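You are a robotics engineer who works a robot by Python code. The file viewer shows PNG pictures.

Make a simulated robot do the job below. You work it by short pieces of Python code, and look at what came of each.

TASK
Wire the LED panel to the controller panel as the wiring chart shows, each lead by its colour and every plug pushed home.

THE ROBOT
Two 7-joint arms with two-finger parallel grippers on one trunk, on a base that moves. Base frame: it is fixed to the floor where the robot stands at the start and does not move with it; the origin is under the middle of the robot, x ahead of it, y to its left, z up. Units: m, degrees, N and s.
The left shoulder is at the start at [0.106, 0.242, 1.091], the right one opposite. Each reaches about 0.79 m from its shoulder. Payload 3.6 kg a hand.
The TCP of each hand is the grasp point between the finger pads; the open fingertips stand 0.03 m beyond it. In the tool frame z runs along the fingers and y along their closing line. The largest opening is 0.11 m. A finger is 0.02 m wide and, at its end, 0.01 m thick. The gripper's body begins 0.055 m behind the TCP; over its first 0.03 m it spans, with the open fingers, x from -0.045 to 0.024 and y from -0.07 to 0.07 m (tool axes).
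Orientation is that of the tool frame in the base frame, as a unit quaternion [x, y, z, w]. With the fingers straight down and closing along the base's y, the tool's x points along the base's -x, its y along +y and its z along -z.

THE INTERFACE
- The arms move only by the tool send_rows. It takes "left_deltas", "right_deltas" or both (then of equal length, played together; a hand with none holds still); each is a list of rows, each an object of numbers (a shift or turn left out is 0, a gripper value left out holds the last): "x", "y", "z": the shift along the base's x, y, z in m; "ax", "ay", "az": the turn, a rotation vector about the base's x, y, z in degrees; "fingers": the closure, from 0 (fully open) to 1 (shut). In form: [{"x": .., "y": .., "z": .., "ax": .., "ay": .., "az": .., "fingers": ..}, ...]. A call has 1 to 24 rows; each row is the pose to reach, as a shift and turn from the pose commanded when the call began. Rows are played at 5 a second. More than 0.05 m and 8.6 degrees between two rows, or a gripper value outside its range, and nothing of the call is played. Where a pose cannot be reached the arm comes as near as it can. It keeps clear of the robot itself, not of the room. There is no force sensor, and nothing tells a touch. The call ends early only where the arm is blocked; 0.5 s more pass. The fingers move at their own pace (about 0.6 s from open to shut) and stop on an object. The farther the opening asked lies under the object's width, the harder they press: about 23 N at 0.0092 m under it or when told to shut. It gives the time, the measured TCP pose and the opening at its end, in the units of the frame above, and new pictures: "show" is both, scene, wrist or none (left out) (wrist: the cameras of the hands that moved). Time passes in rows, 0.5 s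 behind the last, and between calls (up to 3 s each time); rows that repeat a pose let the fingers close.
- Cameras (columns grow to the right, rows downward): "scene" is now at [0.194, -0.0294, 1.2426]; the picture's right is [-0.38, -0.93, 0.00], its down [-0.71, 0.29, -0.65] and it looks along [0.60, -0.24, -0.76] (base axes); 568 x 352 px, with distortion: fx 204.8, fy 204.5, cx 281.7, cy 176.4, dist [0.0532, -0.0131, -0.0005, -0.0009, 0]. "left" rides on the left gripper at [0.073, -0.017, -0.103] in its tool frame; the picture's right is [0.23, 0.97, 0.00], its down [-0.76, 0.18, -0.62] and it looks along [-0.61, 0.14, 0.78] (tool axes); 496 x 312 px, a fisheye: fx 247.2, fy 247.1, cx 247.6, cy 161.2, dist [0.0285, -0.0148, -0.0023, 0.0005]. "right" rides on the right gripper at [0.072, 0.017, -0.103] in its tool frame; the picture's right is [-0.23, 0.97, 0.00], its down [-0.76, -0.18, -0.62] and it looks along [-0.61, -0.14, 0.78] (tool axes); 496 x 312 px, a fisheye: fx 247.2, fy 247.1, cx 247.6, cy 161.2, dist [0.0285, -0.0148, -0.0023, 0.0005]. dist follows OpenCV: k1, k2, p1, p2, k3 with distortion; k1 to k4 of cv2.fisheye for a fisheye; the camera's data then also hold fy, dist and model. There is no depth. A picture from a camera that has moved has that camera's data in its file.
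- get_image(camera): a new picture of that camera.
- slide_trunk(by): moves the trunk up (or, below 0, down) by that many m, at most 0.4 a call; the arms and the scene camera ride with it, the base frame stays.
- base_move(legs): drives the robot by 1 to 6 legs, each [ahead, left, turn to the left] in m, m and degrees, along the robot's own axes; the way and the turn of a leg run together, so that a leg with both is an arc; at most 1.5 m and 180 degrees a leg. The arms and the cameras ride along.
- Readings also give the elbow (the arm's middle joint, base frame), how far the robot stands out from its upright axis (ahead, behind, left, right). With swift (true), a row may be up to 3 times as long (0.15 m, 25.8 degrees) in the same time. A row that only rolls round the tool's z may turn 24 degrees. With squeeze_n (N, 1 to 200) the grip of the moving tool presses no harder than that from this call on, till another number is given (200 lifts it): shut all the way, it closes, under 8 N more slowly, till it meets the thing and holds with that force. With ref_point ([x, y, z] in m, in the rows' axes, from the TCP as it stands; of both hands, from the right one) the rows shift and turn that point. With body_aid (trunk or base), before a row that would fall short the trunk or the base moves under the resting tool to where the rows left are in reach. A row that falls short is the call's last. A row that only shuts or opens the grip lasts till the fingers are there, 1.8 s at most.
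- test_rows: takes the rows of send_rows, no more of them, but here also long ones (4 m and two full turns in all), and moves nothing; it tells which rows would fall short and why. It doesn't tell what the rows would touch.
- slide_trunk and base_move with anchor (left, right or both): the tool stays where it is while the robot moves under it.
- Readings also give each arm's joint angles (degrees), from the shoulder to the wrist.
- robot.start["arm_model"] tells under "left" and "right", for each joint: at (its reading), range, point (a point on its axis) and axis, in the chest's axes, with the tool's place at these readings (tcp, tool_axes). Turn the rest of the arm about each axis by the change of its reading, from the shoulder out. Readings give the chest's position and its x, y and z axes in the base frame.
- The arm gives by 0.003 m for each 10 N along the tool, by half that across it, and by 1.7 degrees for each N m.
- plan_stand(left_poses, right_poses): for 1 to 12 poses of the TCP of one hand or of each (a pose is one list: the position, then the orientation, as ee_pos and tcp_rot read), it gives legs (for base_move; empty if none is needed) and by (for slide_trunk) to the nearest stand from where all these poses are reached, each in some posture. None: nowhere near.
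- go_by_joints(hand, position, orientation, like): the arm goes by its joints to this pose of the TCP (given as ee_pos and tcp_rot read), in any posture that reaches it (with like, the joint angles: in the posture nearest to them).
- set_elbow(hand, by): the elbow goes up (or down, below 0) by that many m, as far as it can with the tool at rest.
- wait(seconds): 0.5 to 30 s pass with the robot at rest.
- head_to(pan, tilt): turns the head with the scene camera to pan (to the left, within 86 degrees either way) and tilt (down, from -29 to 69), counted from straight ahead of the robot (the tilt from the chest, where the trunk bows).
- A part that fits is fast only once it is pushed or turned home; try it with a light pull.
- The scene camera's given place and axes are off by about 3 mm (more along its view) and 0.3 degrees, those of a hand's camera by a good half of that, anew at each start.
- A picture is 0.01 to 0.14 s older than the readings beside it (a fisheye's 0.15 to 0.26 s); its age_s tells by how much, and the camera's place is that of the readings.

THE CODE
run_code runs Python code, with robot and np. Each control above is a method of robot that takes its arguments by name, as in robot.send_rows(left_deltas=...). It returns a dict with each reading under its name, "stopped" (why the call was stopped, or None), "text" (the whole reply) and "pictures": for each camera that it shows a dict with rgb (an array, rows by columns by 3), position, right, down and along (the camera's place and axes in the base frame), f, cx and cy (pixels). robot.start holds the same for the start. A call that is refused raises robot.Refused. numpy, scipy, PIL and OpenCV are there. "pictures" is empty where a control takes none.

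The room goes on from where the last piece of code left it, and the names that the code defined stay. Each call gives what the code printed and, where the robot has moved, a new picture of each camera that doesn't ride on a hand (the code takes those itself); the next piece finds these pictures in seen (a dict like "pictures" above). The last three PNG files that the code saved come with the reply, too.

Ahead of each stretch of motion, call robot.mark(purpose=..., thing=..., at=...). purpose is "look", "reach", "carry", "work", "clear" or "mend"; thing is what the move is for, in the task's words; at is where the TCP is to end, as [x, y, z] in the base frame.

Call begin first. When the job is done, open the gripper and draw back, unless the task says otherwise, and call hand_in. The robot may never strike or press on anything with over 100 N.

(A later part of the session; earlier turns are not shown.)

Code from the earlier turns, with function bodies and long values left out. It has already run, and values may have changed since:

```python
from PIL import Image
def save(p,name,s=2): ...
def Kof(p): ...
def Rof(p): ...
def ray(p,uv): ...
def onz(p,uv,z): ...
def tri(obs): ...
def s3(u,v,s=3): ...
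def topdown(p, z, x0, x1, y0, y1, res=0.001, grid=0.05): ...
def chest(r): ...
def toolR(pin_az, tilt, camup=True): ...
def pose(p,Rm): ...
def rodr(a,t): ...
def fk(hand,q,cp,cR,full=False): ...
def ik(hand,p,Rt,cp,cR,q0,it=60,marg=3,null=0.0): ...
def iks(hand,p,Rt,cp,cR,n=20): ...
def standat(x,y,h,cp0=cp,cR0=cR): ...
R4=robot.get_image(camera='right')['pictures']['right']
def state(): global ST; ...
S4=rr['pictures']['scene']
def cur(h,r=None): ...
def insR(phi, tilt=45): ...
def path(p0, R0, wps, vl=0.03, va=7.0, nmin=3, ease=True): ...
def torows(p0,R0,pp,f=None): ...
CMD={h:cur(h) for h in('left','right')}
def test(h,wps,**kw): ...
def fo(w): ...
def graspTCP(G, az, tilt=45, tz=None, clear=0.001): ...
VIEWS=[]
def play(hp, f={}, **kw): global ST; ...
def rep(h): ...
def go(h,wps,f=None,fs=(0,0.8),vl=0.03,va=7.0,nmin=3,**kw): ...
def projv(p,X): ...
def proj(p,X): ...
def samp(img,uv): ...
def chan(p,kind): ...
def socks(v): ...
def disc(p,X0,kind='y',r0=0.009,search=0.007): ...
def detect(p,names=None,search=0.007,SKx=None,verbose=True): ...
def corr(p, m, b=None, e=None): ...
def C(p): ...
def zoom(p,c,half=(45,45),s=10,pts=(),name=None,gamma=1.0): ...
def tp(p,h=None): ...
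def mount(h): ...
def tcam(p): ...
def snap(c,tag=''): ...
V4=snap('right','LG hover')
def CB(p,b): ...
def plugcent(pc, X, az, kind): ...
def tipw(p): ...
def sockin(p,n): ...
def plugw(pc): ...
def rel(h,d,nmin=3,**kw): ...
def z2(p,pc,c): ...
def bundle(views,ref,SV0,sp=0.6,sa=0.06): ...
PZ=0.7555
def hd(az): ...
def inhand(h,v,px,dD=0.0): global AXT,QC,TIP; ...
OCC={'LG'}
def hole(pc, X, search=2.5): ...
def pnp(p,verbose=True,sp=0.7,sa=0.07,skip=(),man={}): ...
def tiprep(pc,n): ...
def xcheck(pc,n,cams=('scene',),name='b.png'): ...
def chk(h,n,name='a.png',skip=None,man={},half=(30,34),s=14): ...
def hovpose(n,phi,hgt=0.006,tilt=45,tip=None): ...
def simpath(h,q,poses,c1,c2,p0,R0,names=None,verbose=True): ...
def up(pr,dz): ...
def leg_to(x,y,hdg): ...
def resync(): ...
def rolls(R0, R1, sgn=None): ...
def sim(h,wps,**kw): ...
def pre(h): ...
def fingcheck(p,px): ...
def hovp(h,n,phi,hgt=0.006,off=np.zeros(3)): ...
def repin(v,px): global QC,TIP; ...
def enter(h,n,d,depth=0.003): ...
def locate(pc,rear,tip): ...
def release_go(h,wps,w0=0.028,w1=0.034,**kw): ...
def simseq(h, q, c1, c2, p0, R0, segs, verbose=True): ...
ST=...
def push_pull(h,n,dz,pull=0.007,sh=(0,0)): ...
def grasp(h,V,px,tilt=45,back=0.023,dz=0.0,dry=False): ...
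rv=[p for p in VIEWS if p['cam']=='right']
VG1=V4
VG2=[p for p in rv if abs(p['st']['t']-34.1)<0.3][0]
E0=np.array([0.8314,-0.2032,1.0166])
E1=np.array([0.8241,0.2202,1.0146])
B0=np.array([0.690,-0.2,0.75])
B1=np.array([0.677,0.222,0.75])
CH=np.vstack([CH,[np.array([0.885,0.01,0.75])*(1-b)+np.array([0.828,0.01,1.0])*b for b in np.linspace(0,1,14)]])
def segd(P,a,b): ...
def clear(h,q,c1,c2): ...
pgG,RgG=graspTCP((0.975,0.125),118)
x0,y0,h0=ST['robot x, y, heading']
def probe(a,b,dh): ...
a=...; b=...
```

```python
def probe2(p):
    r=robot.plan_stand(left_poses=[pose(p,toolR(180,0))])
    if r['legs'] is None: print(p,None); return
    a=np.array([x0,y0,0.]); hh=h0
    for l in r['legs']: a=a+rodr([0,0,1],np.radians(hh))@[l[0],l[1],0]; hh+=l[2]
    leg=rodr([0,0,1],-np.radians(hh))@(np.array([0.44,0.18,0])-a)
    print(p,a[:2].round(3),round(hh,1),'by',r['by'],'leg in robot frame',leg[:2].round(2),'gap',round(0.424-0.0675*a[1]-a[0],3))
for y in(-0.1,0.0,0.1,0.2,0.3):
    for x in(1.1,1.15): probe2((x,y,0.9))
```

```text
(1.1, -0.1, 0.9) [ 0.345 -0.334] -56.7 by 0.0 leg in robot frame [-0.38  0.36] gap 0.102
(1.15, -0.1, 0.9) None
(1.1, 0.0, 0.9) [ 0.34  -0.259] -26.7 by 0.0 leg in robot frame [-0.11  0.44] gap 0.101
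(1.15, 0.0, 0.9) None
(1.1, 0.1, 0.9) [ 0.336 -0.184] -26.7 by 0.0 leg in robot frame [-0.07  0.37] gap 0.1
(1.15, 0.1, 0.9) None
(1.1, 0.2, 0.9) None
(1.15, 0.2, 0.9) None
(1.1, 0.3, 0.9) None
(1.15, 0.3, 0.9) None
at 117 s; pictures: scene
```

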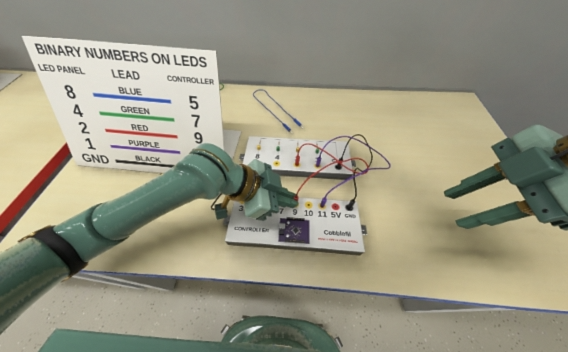

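```python
for p in[(1.08,0.15,0.9),(1.09,0.16,0.9),(1.12,0.08,0.9),(1.13,0.0,0.9),(1.13,-0.05,0.9),(1.06,0.22,0.9),(1.04,0.28,0.9)]: probe2(p)
def swivels(h,q,p,Rm,c1,c2,n=30,step=3):
    out=[]
    for sg in(-1,1):
        qq=np.array(q,float); prev=None
        for k in range(n):
            pos,Rc,pts,axs=fk(h,qq,c1,c2,True); J=np.vstack([np.cross(axs,pos-pts).T,0.2*axs.T]); nv=np.linalg.svd(J)[2][-1]
            if prev is None: nv=nv*sg
            elif nv@prev<0: nv=-nv
            prev=nv; q2,e=ik(h,p,Rm,c1,c2,qq+nv*step,it=8,marg=1)
            if e>1e-3 or np.abs(q2-qq).max()<0.3: break
            qq=q2; out.append((sg*(k+1),qq))
    return sorted(out,key=lambda t:t[0])
for st in[(0.325,-0.24,-50),(0.325,-0.24,-60)]:
    c1,c2=standat(*st); q,e=ik('left',pgG,RgG,c1,c2,[-44,118,-17,74,141,-80,-6]); print(st,q.round(0),e)
    for k,qq in swivels('left',q,pgG,RgG,c1,c2,n=12,step=8): print('  ',k,qq.round(0),fk('left',qq,c1,c2,True)[2][3].round(3),round(clear('left',qq,c1,c2),3))
```

```text
(1.08, 0.15, 0.9) [ 0.332 -0.109] -26.7 by 0.0 leg in robot frame [-0.03  0.31] gap 0.1
(1.09, 0.16, 0.9) [ 0.332 -0.109] -26.7 by 0.0 leg in robot frame [-0.03  0.31] gap 0.1
(1.12, 0.08, 0.9) None
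(1.13, 0.0, 0.9) None
(1.13, -0.05, 0.9) None
(1.06, 0.22, 0.9) [ 0.332 -0.109] -26.7 by 0.0 leg in robot frame [-0.03  0.31] gap 0.1
(1.04, 0.28, 0.9) [ 0.332 -0.109] -26.7 by 0.0 leg in robot frame [-0.03  0.31] gap 0.1
(0.325, -0.24, -50) [-33. 110. -30.  70. 135. -76. -15.] 9.45877601028647e-06
   -6 [-55. 124. -38.  70. 163. -58. -35.] [ 0.885 -0.116  1.129] 0.051
   -5 [-52. 122. -36.  70. 158. -60. -31.] [ 0.883 -0.103  1.133] 0.051
   -4 [-48. 120. -34.  70. 153. -62. -28.] [ 0.879 -0.091  1.136] 0.051
   -3 [-45. 117. -33.  70. 148. -65. -24.] [ 0.876 -0.078  1.137] 0.051
   -2 [-41. 115. -32.  70. 143. -68. -21.] [ 0.871 -0.064  1.138] 0.051
   -1 [-37. 112. -31.  70. 139. -72. -18.] [ 0.866 -0.051  1.137] 0.051
   1 [-28. 107. -30.  70. 131. -79. -12.] [ 0.855 -0.025  1.132] 0.051
   2 [-23. 105. -31.  70. 128. -83. -10.] [ 0.85  -0.014  1.128] 0.047
   3 [-17. 102. -33.  70. 126. -86.  -8.] [ 0.845 -0.004  1.123] 0.042
   4 [-11. 101. -36.  70. 124. -89.  -7.] [0.841 0.004 1.119] 0.037
   5 [ -5.  99. -39.  70. 122. -92.  -5.] [0.837 0.01  1.114] 0.032
   6 [  2.  98. -43.  70. 121. -94.  -4.] [0.834 0.015 1.111] 0.029
   7 [  8.  97. -48.  70. 120. -95.  -4.] [0.831 0.018 1.108] 0.026
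   8 [ 14.  97. -52.  70. 119. -97.  -3.] [0.829 0.021 1.105] 0.023
   9 [ 20.  96. -57.  70. 118. -98.  -3.] [0.827 0.024 1.102] 0.02
   10 [ 26.  96. -62.  70. 118. -99.  -2.] [0.826 0.026 1.1  ] 0.018
   11 [  32.   96.  -67.   70.  117. -100.   -2.] [0.824 0.028 1.098] 0.016
   12 [  38.   95.  -72.   70.  117. -101.   -1.] [0.823 0.03  1.096] 0.015
(0.325, -0.24, -60) [-22. 106. -59.  67. 146. -63. -29.] 1.0873540244980883e-05
   -5 [-45. 111. -51.  67. 163. -55. -41.] [ 0.89  -0.135  1.121] 0.049
   -4 [-44. 111. -51.  67. 162. -56. -40.] [ 0.89  -0.134  1.122] 0.049
   -3 [-39. 109. -52.  67. 158. -57. -37.] [ 0.887 -0.125  1.125] 0.051
   -2 [-34. 108. -54.  67. 153. -59. -34.] [ 0.884 -0.116  1.128] 0.051
   -1 [-28. 107. -56.  67. 150. -61. -32.] [ 0.88  -0.107  1.13 ] 0.051
   1 [-16. 105. -62.  67. 143. -65. -27.] [ 0.874 -0.091  1.131] 0.051
   2 [-10. 104. -65.  67. 140. -67. -25.] [ 0.871 -0.083  1.132] 0.051
   3 [ -4. 103. -69.  67. 138. -68. -24.] [ 0.868 -0.077  1.131] 0.051
   4 [  3. 103. -73.  67. 136. -70. -22.] [ 0.865 -0.07   1.131] 0.051
   5 [  9. 102. -76.  67. 134. -72. -21.] [ 0.862 -0.064  1.13 ] 0.051
   6 [ 15. 102. -80.  67. 132. -74. -20.] [ 0.859 -0.059  1.129] 0.051
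   7 [ 22. 102. -84.  67. 130. -75. -19.] [ 0.856 -0.054  1.128] 0.05
   8 [ 28. 102. -89.  67. 129. -77. -18.] [ 0.853 -0.048  1.126] 0.047
   9 [ 34. 102. -93.  67. 127. -79. -17.] [ 0.85  -0.043  1.125] 0.045
   10 [ 41. 102. -97.  67. 125. -80. -16.] [ 0.847 -0.038  1.123] 0.042
   11 [  47.  102. -101.   67.  124.  -82.  -15.] [ 0.844 -0.033  1.12 ] 0.039
   12 [  53.  103. -105.   67.  122.  -84.  -14.] [ 0.841 -0.028  1.118] 0.036
at 117 s; pictures: scene
```

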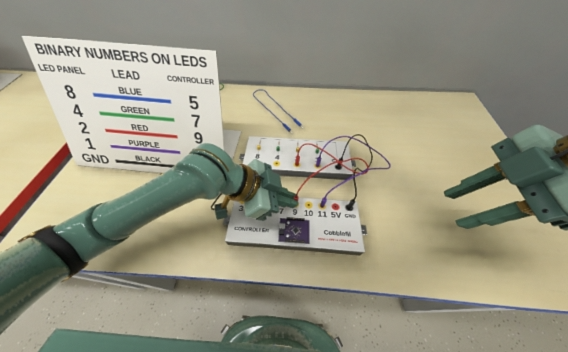

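```python
stG=(0.32,-0.21,-60); g1,g2=standat(*stG)
qg,e=ik('left',pgG,RgG,g1,g2,[-10,104,-65,67,140,-67,-25]); print(qg.round(0),e,clear('left',qg,g1,g2))
q=qg.copy(); 
for z in np.linspace(pgG[2],1.13,8):
    q,e=ik('left',np.r_[pgG[:2],z],RgG,g1,g2,q); print(round(z,2),q.round(0),round(e,4),fk('left',q,g1,g2,True)[2][3].round(3),round(clear('left',q,g1,g2),3))
qpre=q.copy(); c1,c2=chest(ST); ppre,Rpre=fk('left',qpre,c1,c2); print('here',ppre,Rpre)
p0,R0=CMD['left']; back=p0-R0[:,2]*0.035+R0[:,2]*[1,1,0]*-0.008; plift=np.array([0.575,-0.29,0.93])
ql,e=ik('left',plift,R0,c1,c2,ST['left_joint angles']); print(ql.round(0),e)
for s in np.linspace(0,1,9):
    qq=ql+(qpre-ql)*s; o=fk('left',qq,c1,c2,True); print(round(s,2),o[0].round(2),'elb',o[2][3].round(2),'wr',o[2][5].round(2),round(clear('left',qq,c1,c2),3))
l=leg_to(*stG); print(l)
pos=np.array([x0,y0,0.]); hh=h0
for k in range(1,21):
    pos=pos+rodr([0,0,1],np.radians(hh+l[2]/40))@[l[0]/20,l[1]/20,0]; hh+=l[2]/20
    if k%4==0: a,b=standat(pos[0],pos[1],hh); print(pos.round(3),round(hh),fk('left',qpre,a,b)[0].round(2),round(clear('left',qpre,a,b),3),'right',fk('right',ST['right_joint angles'],a,b)[0].round(2))
```

```text
[-11. 105. -60.  70. 138. -71. -19.] 2.1061500170958545e-05 0.05130087745343063
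0.78 [-11. 105. -60.  70. 138. -71. -19.] 0.0 [ 0.867 -0.059  1.136] 0.051
0.83 [ -8. 113. -66.  75. 144. -69. -24.] 0.0001 [ 0.864 -0.075  1.179] 0.062
0.88 [ -5. 121. -71.  79. 148. -70. -28.] 0.0001 [ 0.853 -0.086  1.216] 0.073
0.93 [ -2. 127. -74.  81. 152. -73. -32.] 0.0 [ 0.839 -0.093  1.248] 0.083
0.98 [  1. 133. -76.  81. 155. -78. -35.] 0.0 [ 0.823 -0.099  1.275] 0.09
1.03 [  3. 137. -78.  79. 159. -84. -38.] 0.0 [ 0.806 -0.104  1.296] 0.106
1.08 [  7. 141. -78.  76. 161. -92. -39.] 0.0002 [ 0.789 -0.101  1.313] 0.136
1.13 [  12.  143.  -75.   71.  161. -104.  -37.] 0.0002 [ 0.773 -0.087  1.322] 0.163
here [0.2101 0.3183 1.13  ] [[-0.7073 -0.0222 -0.7065]
 [-0.0161  0.9998 -0.0153]
 [ 0.7067  0.0005 -0.7075]]
[ 53.  53. -39. 141. 105. -84.  20.] 0.01026090770429492
0.0 [ 0.58 -0.29  0.93] elb [0.43 0.07 0.95] wr [ 0.55 -0.16  1.06] 0.128
0.12 [ 0.58 -0.21  0.85] elb [0.38 0.11 0.97] wr [ 0.57 -0.11  1.01] 0.085
0.25 [ 0.55 -0.11  0.79] elb [0.34 0.13 1.01] wr [ 0.57 -0.04  0.96] 0.074
0.38 [ 0.49 -0.01  0.76] elb [0.31 0.14 1.06] wr [0.55 0.05 0.93] 0.099
0.5 [0.42 0.09 0.77] elb [0.28 0.14 1.11] wr [0.51 0.14 0.93] 0.161
0.62 [0.35 0.18 0.81] elb [0.27 0.13 1.17] wr [0.46 0.22 0.97] 0.242
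0.75 [0.28 0.25 0.89] elb [0.27 0.11 1.23] wr [0.4  0.29 1.04] 0.328
0.88 [0.24 0.3  1.  ] elb [0.28 0.08 1.28] wr [0.36 0.32 1.14] 0.419
1.0 [0.21 0.32 1.13] elb [0.29 0.04 1.32] wr [0.34 0.32 1.26] 0.46
[0.008339079449074124, 0.2523512073055676, -63.3]
[ 0.204 -0.367  0.   ] -9 [0.37 0.35 1.13] 0.363 right [ 0.52 -0.69  0.95]
[ 0.219 -0.319  0.   ] -22 [0.54 0.34 1.13] 0.244 right [ 0.46 -0.7   0.95]
[ 0.244 -0.275  0.   ] -35 [0.7  0.3  1.13] 0.138 right [ 0.39 -0.7   0.95]
[ 0.278 -0.238  0.   ] -47 [0.85 0.22 1.13] 0.089 right [ 0.33 -0.69  0.95]
[ 0.32 -0.21  0.  ] -60 [0.98 0.11 1.13] 0.163 right [ 0.27 -0.66  0.95]
at 117 s; pictures: none, as the robot has not moved
```

```python
ppre2=ppre+[0.02,-0.015,-0.02]; f=rolls(R0,Rpre)
wps=[(back,R0),(np.array([0.575,-0.24,0.92]),f(0.15)),(np.array([0.46,0.06,1.04]),f(0.6)),(ppre2,Rpre)]
sim('left',wps,vl=0.045,va=8); r=test('left',wps,vl=0.045,va=8)
```

```text
swing 69 roll -93
3 0.0 [ 53.  54. -43. 137. 107. -85.  25.] elb [0.42 0.08 0.95] wr [ 0.56 -0.16  1.04] tcp [ 0.586 -0.277  0.898]
7 0.0 [  64.   83.  -38.  132.  151. -101.   28.] elb [0.33 0.14 1.07] wr [ 0.56 -0.03  1.13] tcp [ 0.539 -0.129  0.971]
9 0.0393 [  59.  101.  -35.  126.  161. -104.   21.] elb [0.26 0.14 1.14] wr [0.53 0.04 1.16] tcp [ 0.512 -0.052  1.001]
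10 0.0502 [ 25. 126. -17. 122. 161. -87.  -3.] elb [0.27 0.09 1.27] wr [0.54 0.04 1.18] tcp [ 0.496 -0.014  1.015]
11 0.0644 [ 26. 134. -24. 120. 161. -87.  -9.] elb [0.26 0.06 1.3 ] wr [0.53 0.07 1.19] tcp [0.48  0.023 1.027]
12 0.0719 [ 25. 141. -31. 119. 161. -87. -13.] elb [0.26 0.04 1.32] wr [0.52 0.09 1.2 ] tcp [0.462 0.057 1.039]
13 0.0842 [  39.  123.  -26.  111.  161. -123.   14.] elb [0.23 0.1  1.25] wr [0.52 0.11 1.22] tcp [0.441 0.09  1.05 ]
14 0.0813 [  26.  141.  -34.  107.  161. -104.   -9.] elb [0.25 0.04 1.32] wr [0.51 0.14 1.24] tcp [0.418 0.123 1.06 ]
15 0.0708 [  42.  128.  -33.  105.  161. -134.   15.] elb [0.22 0.08 1.26] wr [0.49 0.16 1.24] tcp [0.392 0.155 1.07 ]
16 0.0613 [  26.  144.  -43.   98.  161. -112.  -11.] elb [0.25 0.03 1.33] wr [0.48 0.19 1.25] tcp [0.364 0.186 1.08 ]
17 0.0258 [  16.  144.  -55.   96.  161. -101.  -26.] elb [0.29 0.03 1.33] wr [0.45 0.23 1.2 ] tcp [0.334 0.216 1.088]
18 0.0175 [  38.  136.  -50.   89.  161. -138.    4.] elb [0.21 0.06 1.29] wr [0.42 0.25 1.25] tcp [0.302 0.245 1.096]
19 0.0001 [  36.  136.  -55.   83.  160. -138.    1.] elb [0.22 0.06 1.29] wr [0.39 0.28 1.25] tcp [0.269 0.273 1.103]
21 0.0 [  38.  135.  -60.   77.  151. -134.   -4.] elb [0.21 0.06 1.28] wr [0.36 0.31 1.24] tcp [0.23  0.303 1.11 ]
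22 rows: left hand would fall short: row 10, 11, 12, 13, 14, 15, 16, 17, 18, 19, 20, 21, 22 (row 10: joint 5 at its end (1 is at the shoulder); short by 0.021 m and 3.0 degrees; another posture of the arm reaches the last pose; with body_aid the robot looks for a place from which the rows are in reach)
at 117 s; pictures: scene
```

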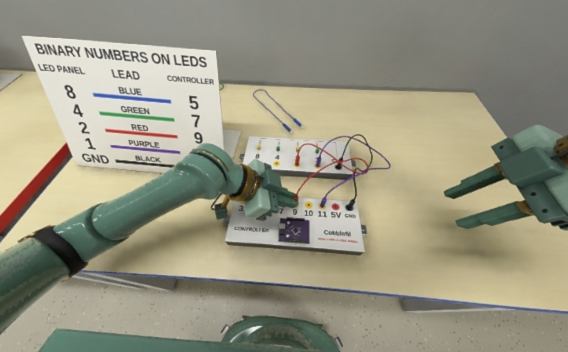

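```python
qs=np.array(ST['left_joint angles'],float)
qp,e=ik('left',ppre2,Rpre,c1,c2,[25,138,-68,76,152,-118,-20]); print(qp.round(0),e)
ql,e=ik('left',np.array([0.585,-0.27,0.895]),R0,c1,c2,qs); print(ql.round(0),e)
wps=[(back,R0),(np.array([0.585,-0.27,0.895]),R0)]
for s,lead in[(0.25,0.42),(0.5,0.72),(0.75,0.92)]:
    qq=ql+(qp-ql)*s; qq[1]=ql[1]+(qp[1]-ql[1])*lead; a,b=fk('left',qq,c1,c2); print(a.round(3),b[:,2].round(2)); a[2]=max(a[2],0.895+0.17*s); wps.append((a,b))
wps.append((ppre2,Rpre))
sim('left',wps,vl=0.047,va=8); r=test('left',wps,vl=0.047,va=8)
```

```text
[  25.  140.  -66.   77.  153. -117.  -18.] 1.0316526519926124e-06
[ 44.  57. -37. 140.  99. -77.  11.] 1.982549229173039e-05
[0.537 0.006 0.814] [-0.05 -0.1  -0.99]
[0.413 0.201 0.889] [-0.42  0.15 -0.9 ]
[0.3   0.285 1.017] [-0.64  0.13 -0.76]
3 0.0001 [ 45.  57. -39. 140.  98. -77.  12.] elb [0.39 0.09 0.94] wr [ 0.54 -0.14  1.03] tcp [ 0.586 -0.272  0.894]
7 0.0 [ 52.  86. -35. 136. 128. -92.  13.] elb [0.32 0.14 1.08] wr [ 0.54 -0.04  1.1 ] tcp [ 0.559 -0.104  0.923]
11 0.0 [  50.  103.  -35.  122.  142. -114.   12.] elb [0.26 0.14 1.15] wr [0.54 0.06 1.14] tcp [0.515 0.059 0.947]
15 0.0 [  45.  121.  -45.  108.  140. -118.    2.] elb [0.22 0.1  1.22] wr [0.49 0.17 1.15] tcp [0.415 0.199 0.979]
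19 0.0 [  40.  131.  -59.   90.  141. -121.   -3.] elb [0.21 0.08 1.26] wr [0.41 0.27 1.18] tcp [0.285 0.291 1.034]
22 0.0 [  34.  137.  -62.   77.  151. -129.   -9.] elb [0.22 0.06 1.29] wr [0.36 0.31 1.24] tcp [0.23  0.303 1.11 ]
23 rows: every row is in reach
at 117 s; pictures: scene
```

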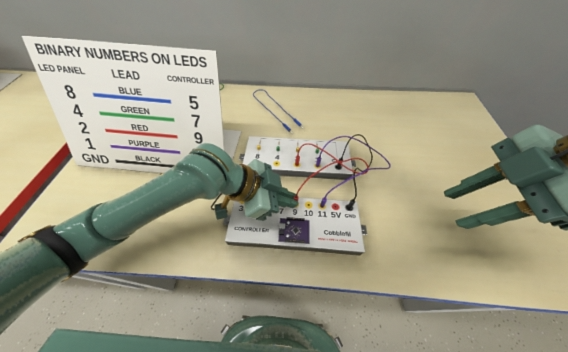

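```python
robot.mark(purpose="reach",thing="green lead behind the chart",at=[float(x) for x in pgG])
release_go('left',wps,vl=0.047,va=8)
v=snap('left'); save(v,'a.png',3); Sx=snap('scene'); save(Sx,'b.png',3)
q=np.array(ST['left_joint angles']); pos=np.array([x0,y0,0.]); hh=h0
for k in range(1,21):
    pos=pos+rodr([0,0,1],np.radians(hh+l[2]/40))@[l[0]/20,l[1]/20,0]; hh+=l[2]/20
    if k%2==0: a,b=standat(pos[0],pos[1],hh); o=fk('left',q,a,b,True); print(round(hh),o[0].round(2),o[2][3].round(2),round(clear('left',q,a,b),3))
```

```text
left t 122.3 pos [0.2309 0.3045 1.1117] err mm [0.8 1.2 1.7] rot err [ 0.1  -0.3  -0.08] open 0.0342 q [37.4, 135.2, -59.9, 76.7, 151.1, -134.3, -4.3] elbow [0.2126, 0.0629, 1.2836] chest [0.2877, -0.4123, 1.0956]
left cam-tcp [0.2292 0.3049 1.1109] minus cmd mm [-0.9  1.6  0.9] [ 0.13 -0.26  0.  ]
-3 [0.31 0.32 1.11] [0.26 0.08 1.28] 0.402
-9 [0.39 0.33 1.11] [0.32 0.1  1.28] 0.336
-16 [0.47 0.33 1.11] [0.38 0.11 1.28] 0.276
-22 [0.55 0.32 1.11] [0.43 0.11 1.28] 0.219
-28 [0.63 0.3  1.11] [0.49 0.11 1.28] 0.162
-35 [0.71 0.28 1.11] [0.55 0.1  1.28] 0.115
-41 [0.79 0.24 1.11] [0.6  0.08 1.28] 0.077
-47 [0.85 0.2  1.11] [0.66 0.06 1.28] 0.072
-54 [0.92 0.15 1.11] [0.71 0.03 1.28] 0.105
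-60 [0.98 0.09 1.11] [ 0.75 -0.    1.28] 0.15
at 122 s; pictures: scene, a.png, b.png
```

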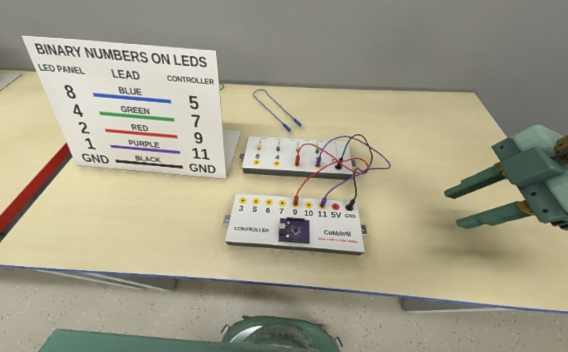

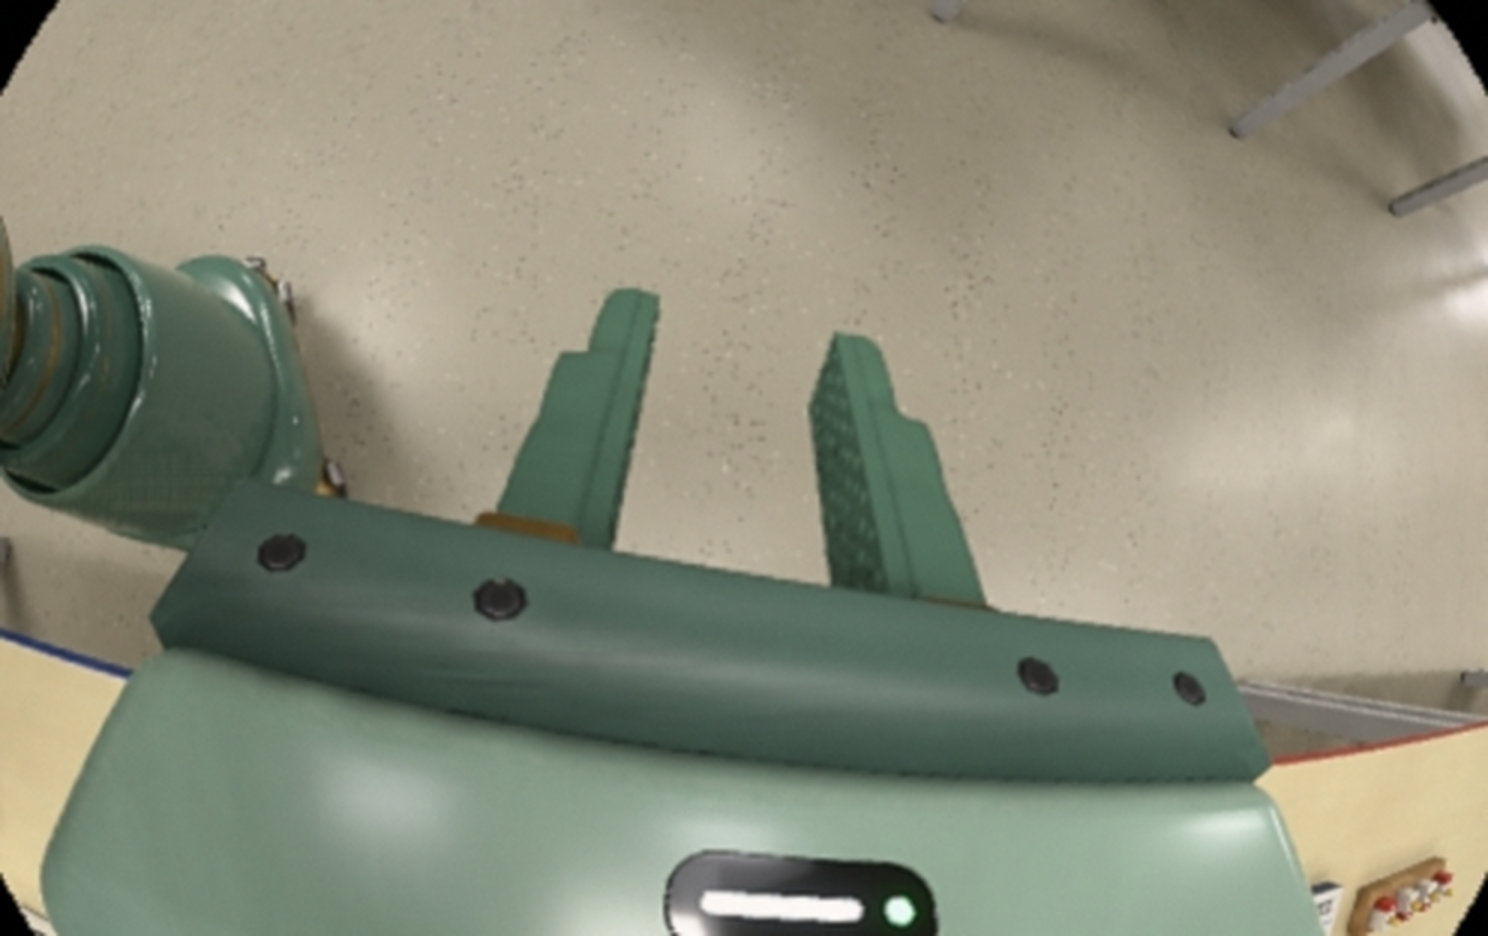

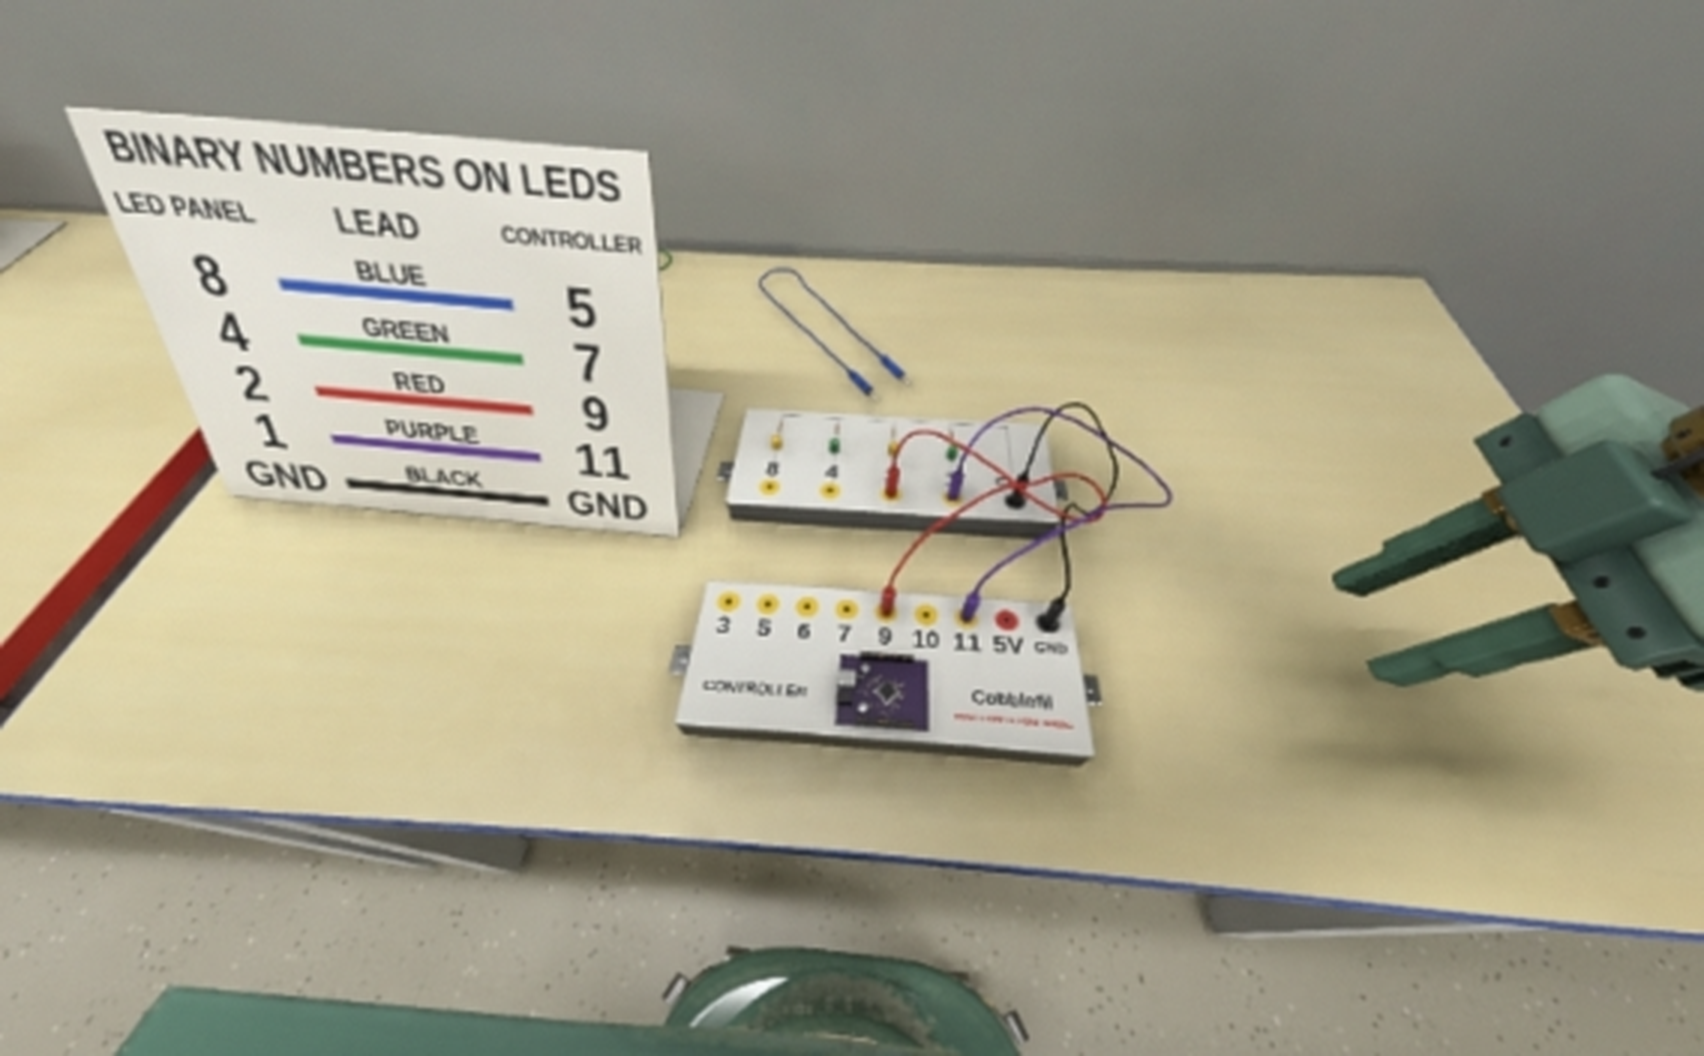

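```python
Sc=C(S4)
a=zoom(S4,(535,135),(33,18),20,(),None,0.8); b=zoom(R4,(90,165),(55,30),12,(),None,0.8); Image.fromarray(np.vstack([a,b])).save('a.png')
exx=np.array([np.cos(.0705),np.sin(.0705),0])
for p,uv,z in[(Sc,s3(1540,421),0),(Sc,s3(1700,412),0),(C(R4),s3(200,505),0),(C(R4),s3(420,432),0),(Sc,s3(800,131),0.75),(Sc,s3(1300,109),0.75)]:
    X=onz(p,uv,z); print(X,'x at y=0:',X@exx/exx[0])
```

```text
[ 1.2821 -2.0208  0.    ] x at y=0: 1.1394424998179324
[ 1.3066 -2.3815  0.    ] x at y=0: 1.138436458928623
[ 1.2975 -2.3431  0.    ] x at y=0: 1.1320340471342778
[ 1.2551 -1.6179  0.    ] x at y=0: 1.1408714744562793
[ 1.1636 -0.3995  0.75  ] x at y=0: 1.1353763939853168
[ 1.1959 -0.9696  0.75  ] x at y=0: 1.1274039069565849
at 122 s; pictures: a.png
```

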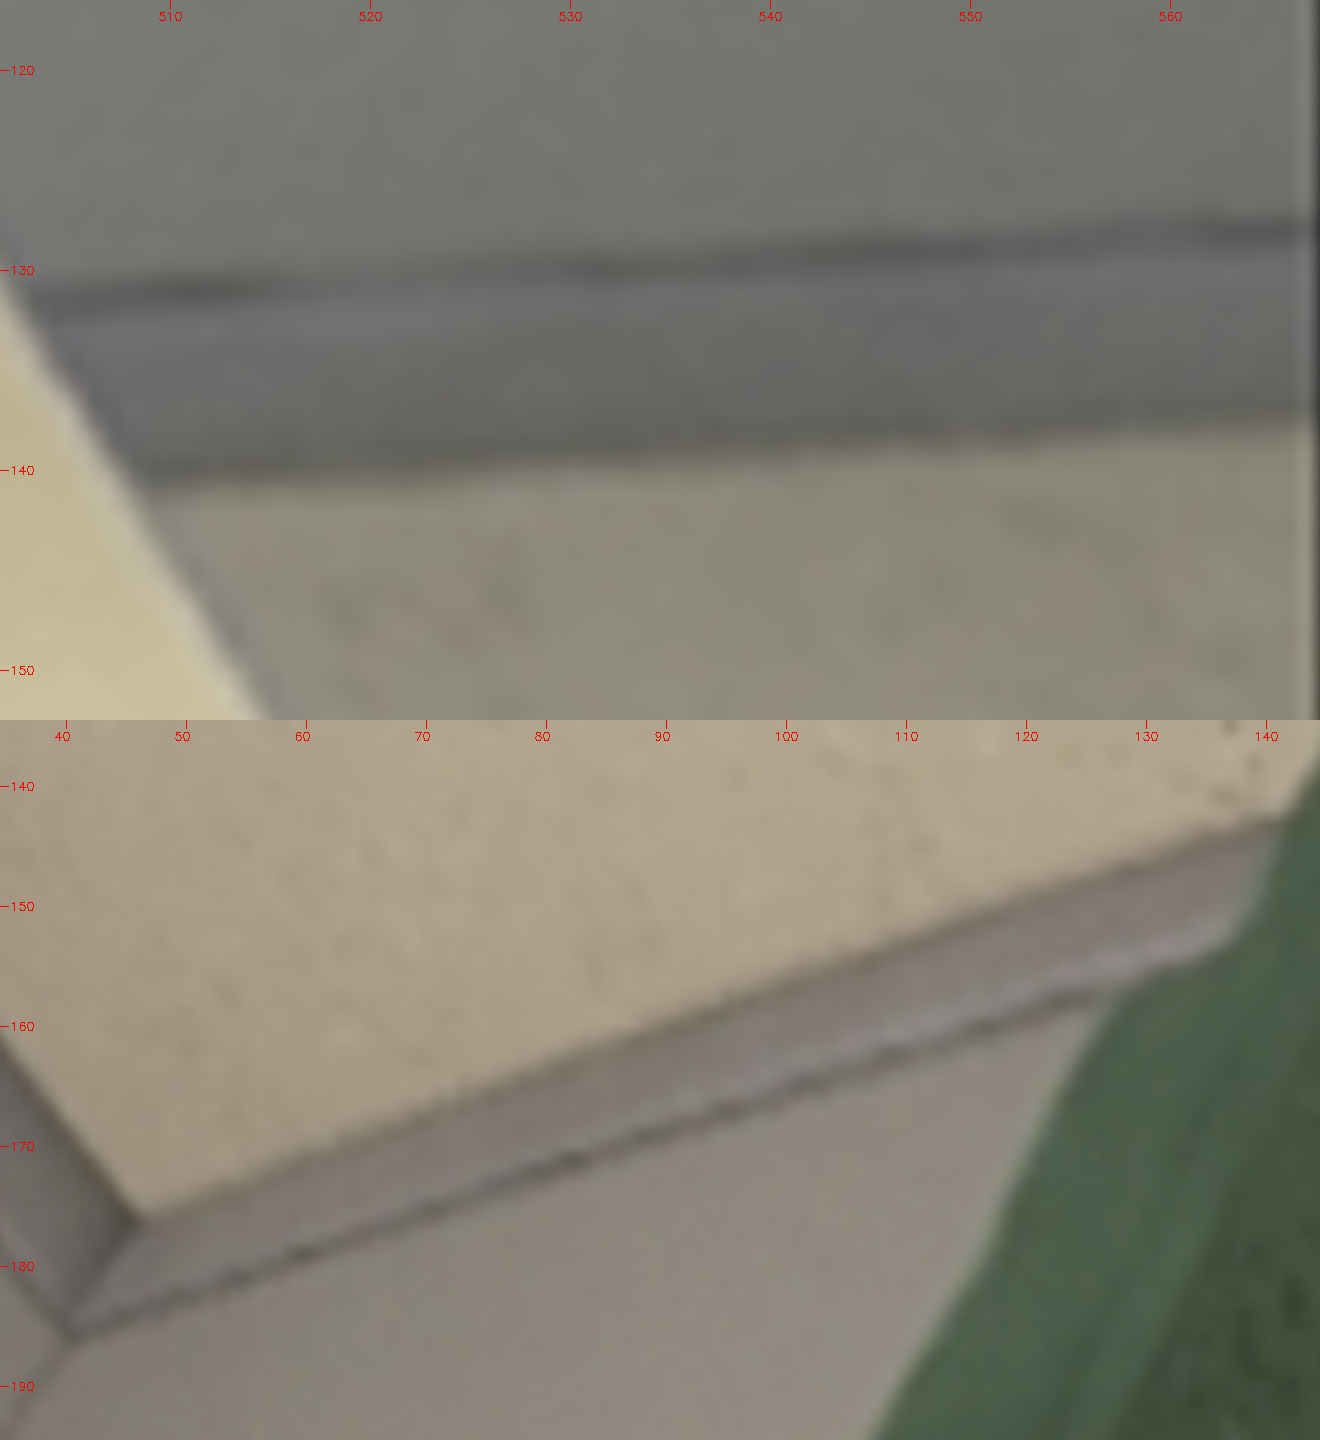

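```python
ST=robot.base_move(legs=[leg_to(0.316,-0.21,-59.5)]); print(ST['text']); resync()
v=snap('left'); save(v,'a.png',3)
Image.fromarray(topdown(C(v),PZ,0.85,1.15,-0.05,0.3,0.0004,0.05)).save('b.png')
```

```text
t: 125.4
left_ee_pos: [0.9769, 0.0857, 1.1124]
left_tcp_rot: [0.476, 0.793, 0.197, -0.326]
left_opening: 0.0342
left_joint angles: [37.4, 135.2, -59.8, 76.8, 151.1, -134.3, -4.2]
left_elbow: [0.754, -0.0057, 1.2852]
right_ee_pos: [0.2686, -0.6621, 0.9504]
right_tcp_rot: [-0.253, 0.951, 0.045, 0.171]
right_opening: 0.0404
right_joint angles: [66.8, 79.6, -41.5, 136.3, 138.5, -103.9, -2.0]
right_elbow: [-0.0663, -0.6406, 1.0656]
trunk travel left (down, up): [-0.209, 0.554]
robot x, y, heading: [0.3161, -0.2104, -59.9]
stands out: [0.422, 0.305, 0.774, 0.616]
chest position: [0.3615, -0.2861, 1.0951]
chest axes: [[0.4848, -0.8409, -0.2407], [0.8663, 0.4994, 0.0002], [0.1201, -0.2086, 0.9706]]
head pan, tilt: [4.9, 56.0]
left cam-tcp [0.9755 0.0854 1.1126] minus cmd mm [-0.7 -0.1  0.1] [ 0.    0.03 -0.07]
at 125 s; pictures: scene, a.png, b.png
```

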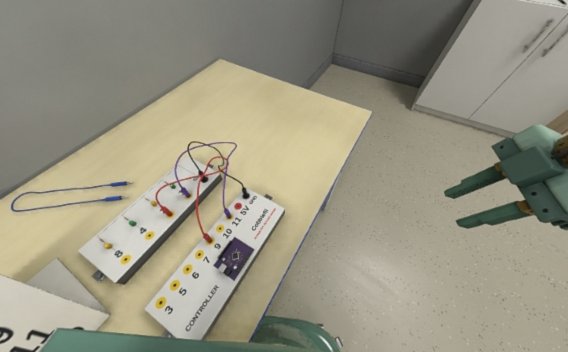

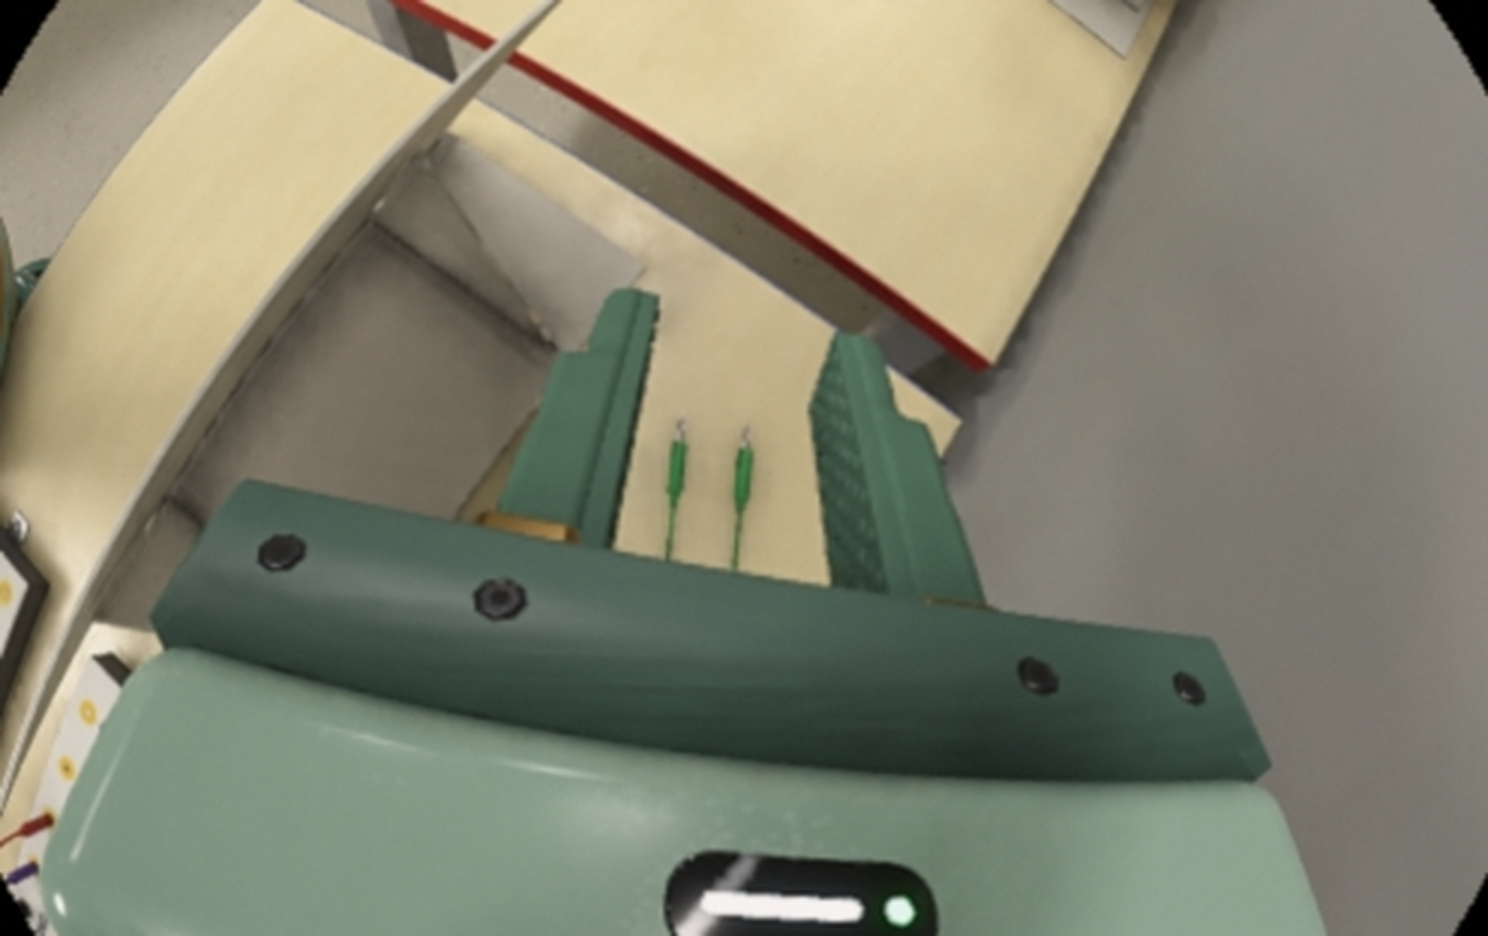

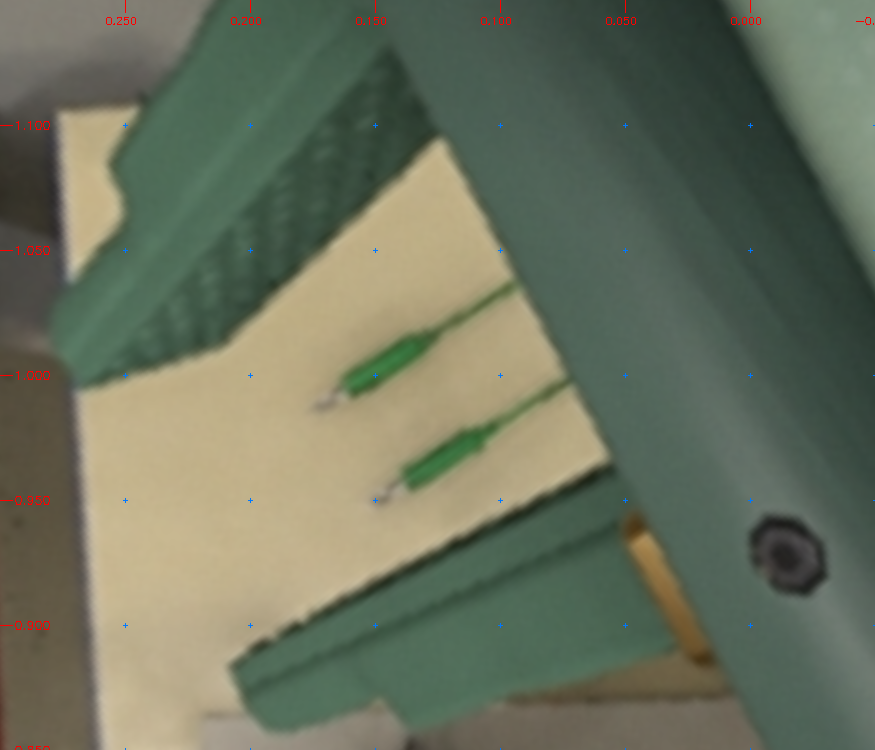

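```python
G=np.array([0.9698,0.1175,PZ]); pg,Rg=graspTCP(G,122.5); print(pg)
c1,c2=chest(ST); q=np.array(ST['left_joint angles'])
for z in np.linspace(1.1,0.78,9):
    q,e=ik('left',np.r_[pg[:2],z],Rg,c1,c2,q); print(round(z,2),q.round(0),fk('left',q,c1,c2,True)[2][3].round(3),round(clear('left',q,c1,c2),3))
w=[(np.r_[pg[:2],0.93],Rg)]
r=test('left',w)
if 'every row' in r['text']:
    go('left',w,vl=0.03); print('clear',clear('left',ST['left_joint angles'],*chest(ST)))
    c1,c2=chest(ST); q=np.array(ST['left_joint angles'])
    for z in np.linspace(0.9,0.78,4):
        q,e=ik('left',np.r_[pg[:2],z],Rg,c1,c2,q); print(round(z,2),q.round(0),fk('left',q,c1,c2,True)[2][3].round(3),round(clear('left',q,c1,c2),3))
    v=snap('left'); save(v,'a.png',3)
```

```text
[0.9774 0.1056 0.7793]
1.1 [  37.  133.  -63.   72.  152. -134.   -4.] [ 0.763 -0.003  1.272] 0.143
1.06 [  41.  130.  -66.   75.  147. -130.   -2.] [0.767 0.008 1.256] 0.124
1.02 [  44.  127.  -70.   78.  143. -126.   -1.] [0.774 0.016 1.238] 0.103
0.98 [  47.  124.  -74.   79.  138. -122.    0.] [0.781 0.021 1.219] 0.091
0.94 [  50.  120.  -79.   79.  134. -117.    1.] [0.791 0.024 1.2  ] 0.086
0.9 [  52.  116.  -84.   78.  131. -112.    0.] [0.801 0.023 1.179] 0.078
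0.86 [  54.  112.  -90.   76.  128. -106.   -1.] [0.812 0.018 1.158] 0.064
0.82 [  55.  107.  -95.   72.  126. -100.   -2.] [0.825 0.009 1.136] 0.047
0.78 [  55.  101. -101.   68.  126.  -93.   -5.] [ 0.837 -0.004  1.111] 0.032
9 rows: every row is in reach
left t 128.2 pos [0.976  0.1043 0.9304] err mm [-1.4 -1.3  0.4] rot err [-0.15  0.02 -0.03] open 0.0342 q [50.3, 119.2, -80.7, 79.3, 133.1, -114.6, 0.2] elbow [0.791, 0.0217, 1.1996] chest [0.3596, -0.2866, 1.097]
clear 0.07997121441396718
0.9 [  52.  116.  -84.   77.  131. -111.   -0.] [0.801 0.021 1.18 ] 0.078
0.86 [  53.  111.  -89.   75.  128. -105.   -1.] [0.812 0.016 1.159] 0.064
0.82 [ 54. 106. -95.  72. 126. -99.  -3.] [0.825 0.007 1.136] 0.047
0.78 [  54.  101. -100.   67.  126.  -93.   -5.] [ 0.837 -0.006  1.111] 0.031
left cam-tcp [0.9752 0.1049 0.93  ] minus cmd mm [-2.2 -0.7  0. ] [-0.11 -0.08  0.02]
at 128 s; pictures: scene, a.png
```

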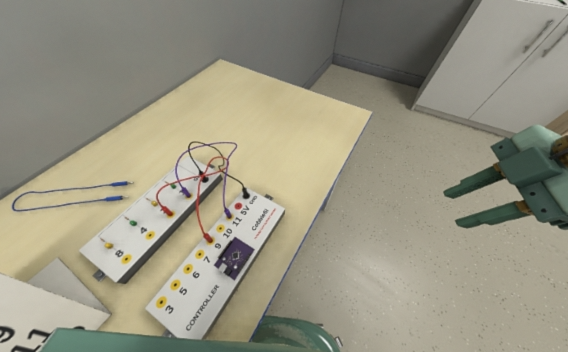

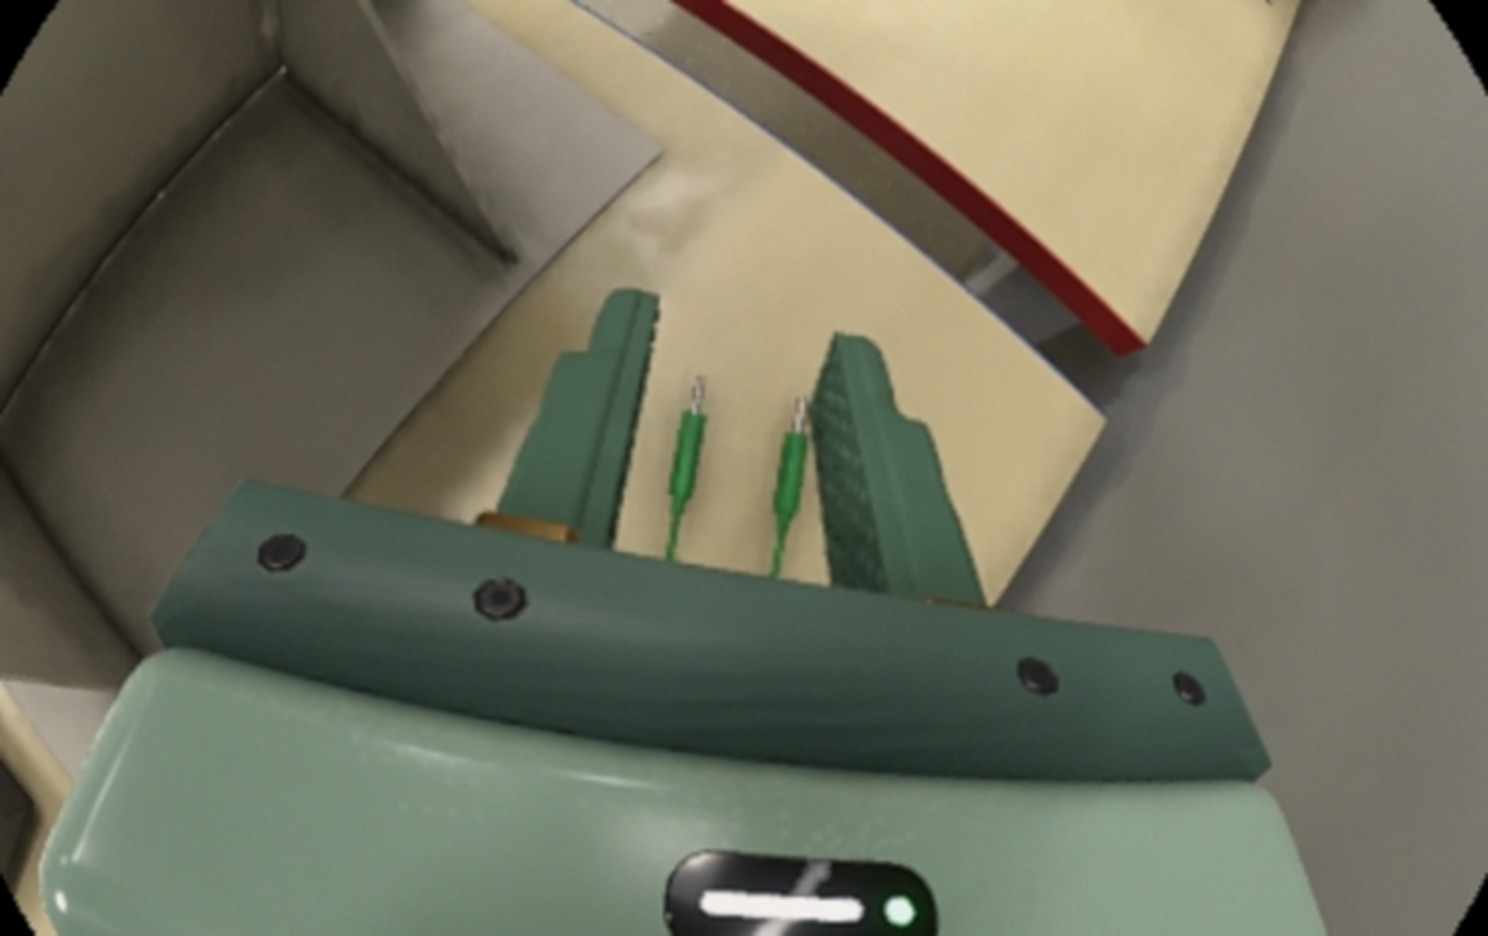

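```python
G,az=locate(C(v),s3(681,497),s3(701,376)); pg,Rg=graspTCP(G+[0.0015,0.0008,0],az)
go('left',[(pg+[0,0,0.045],Rg)],vl=0.03); print('clear',clear('left',ST['left_joint angles'],*chest(ST)))
V=pre('left')
```

```text
[[0.9773 0.1099 0.7555]
 [0.9494 0.1526 0.7555]] 0.05101357545100775 123.1688267557053 [0.971  0.1195 0.7555]
left t 129.9 pos [0.9777 0.1067 0.8238] err mm [-2.5 -1.8 -0.5] rot err [-0.12  0.15 -0.1 ] open 0.0342 q [51.3, 106.7, -93.1, 71.5, 127.4, -98.6, -3.8] elbow [0.8276, 0.0062, 1.1411] chest [0.3596, -0.2865, 1.097]
clear 0.05024494076152901
left cam-tcp [0.9781 0.1076 0.8239] minus cmd mm [-2.1 -0.9 -0.4] [-0.1   0.18 -0.21]
at 130 s; pictures: scene, c.png, a.png
```

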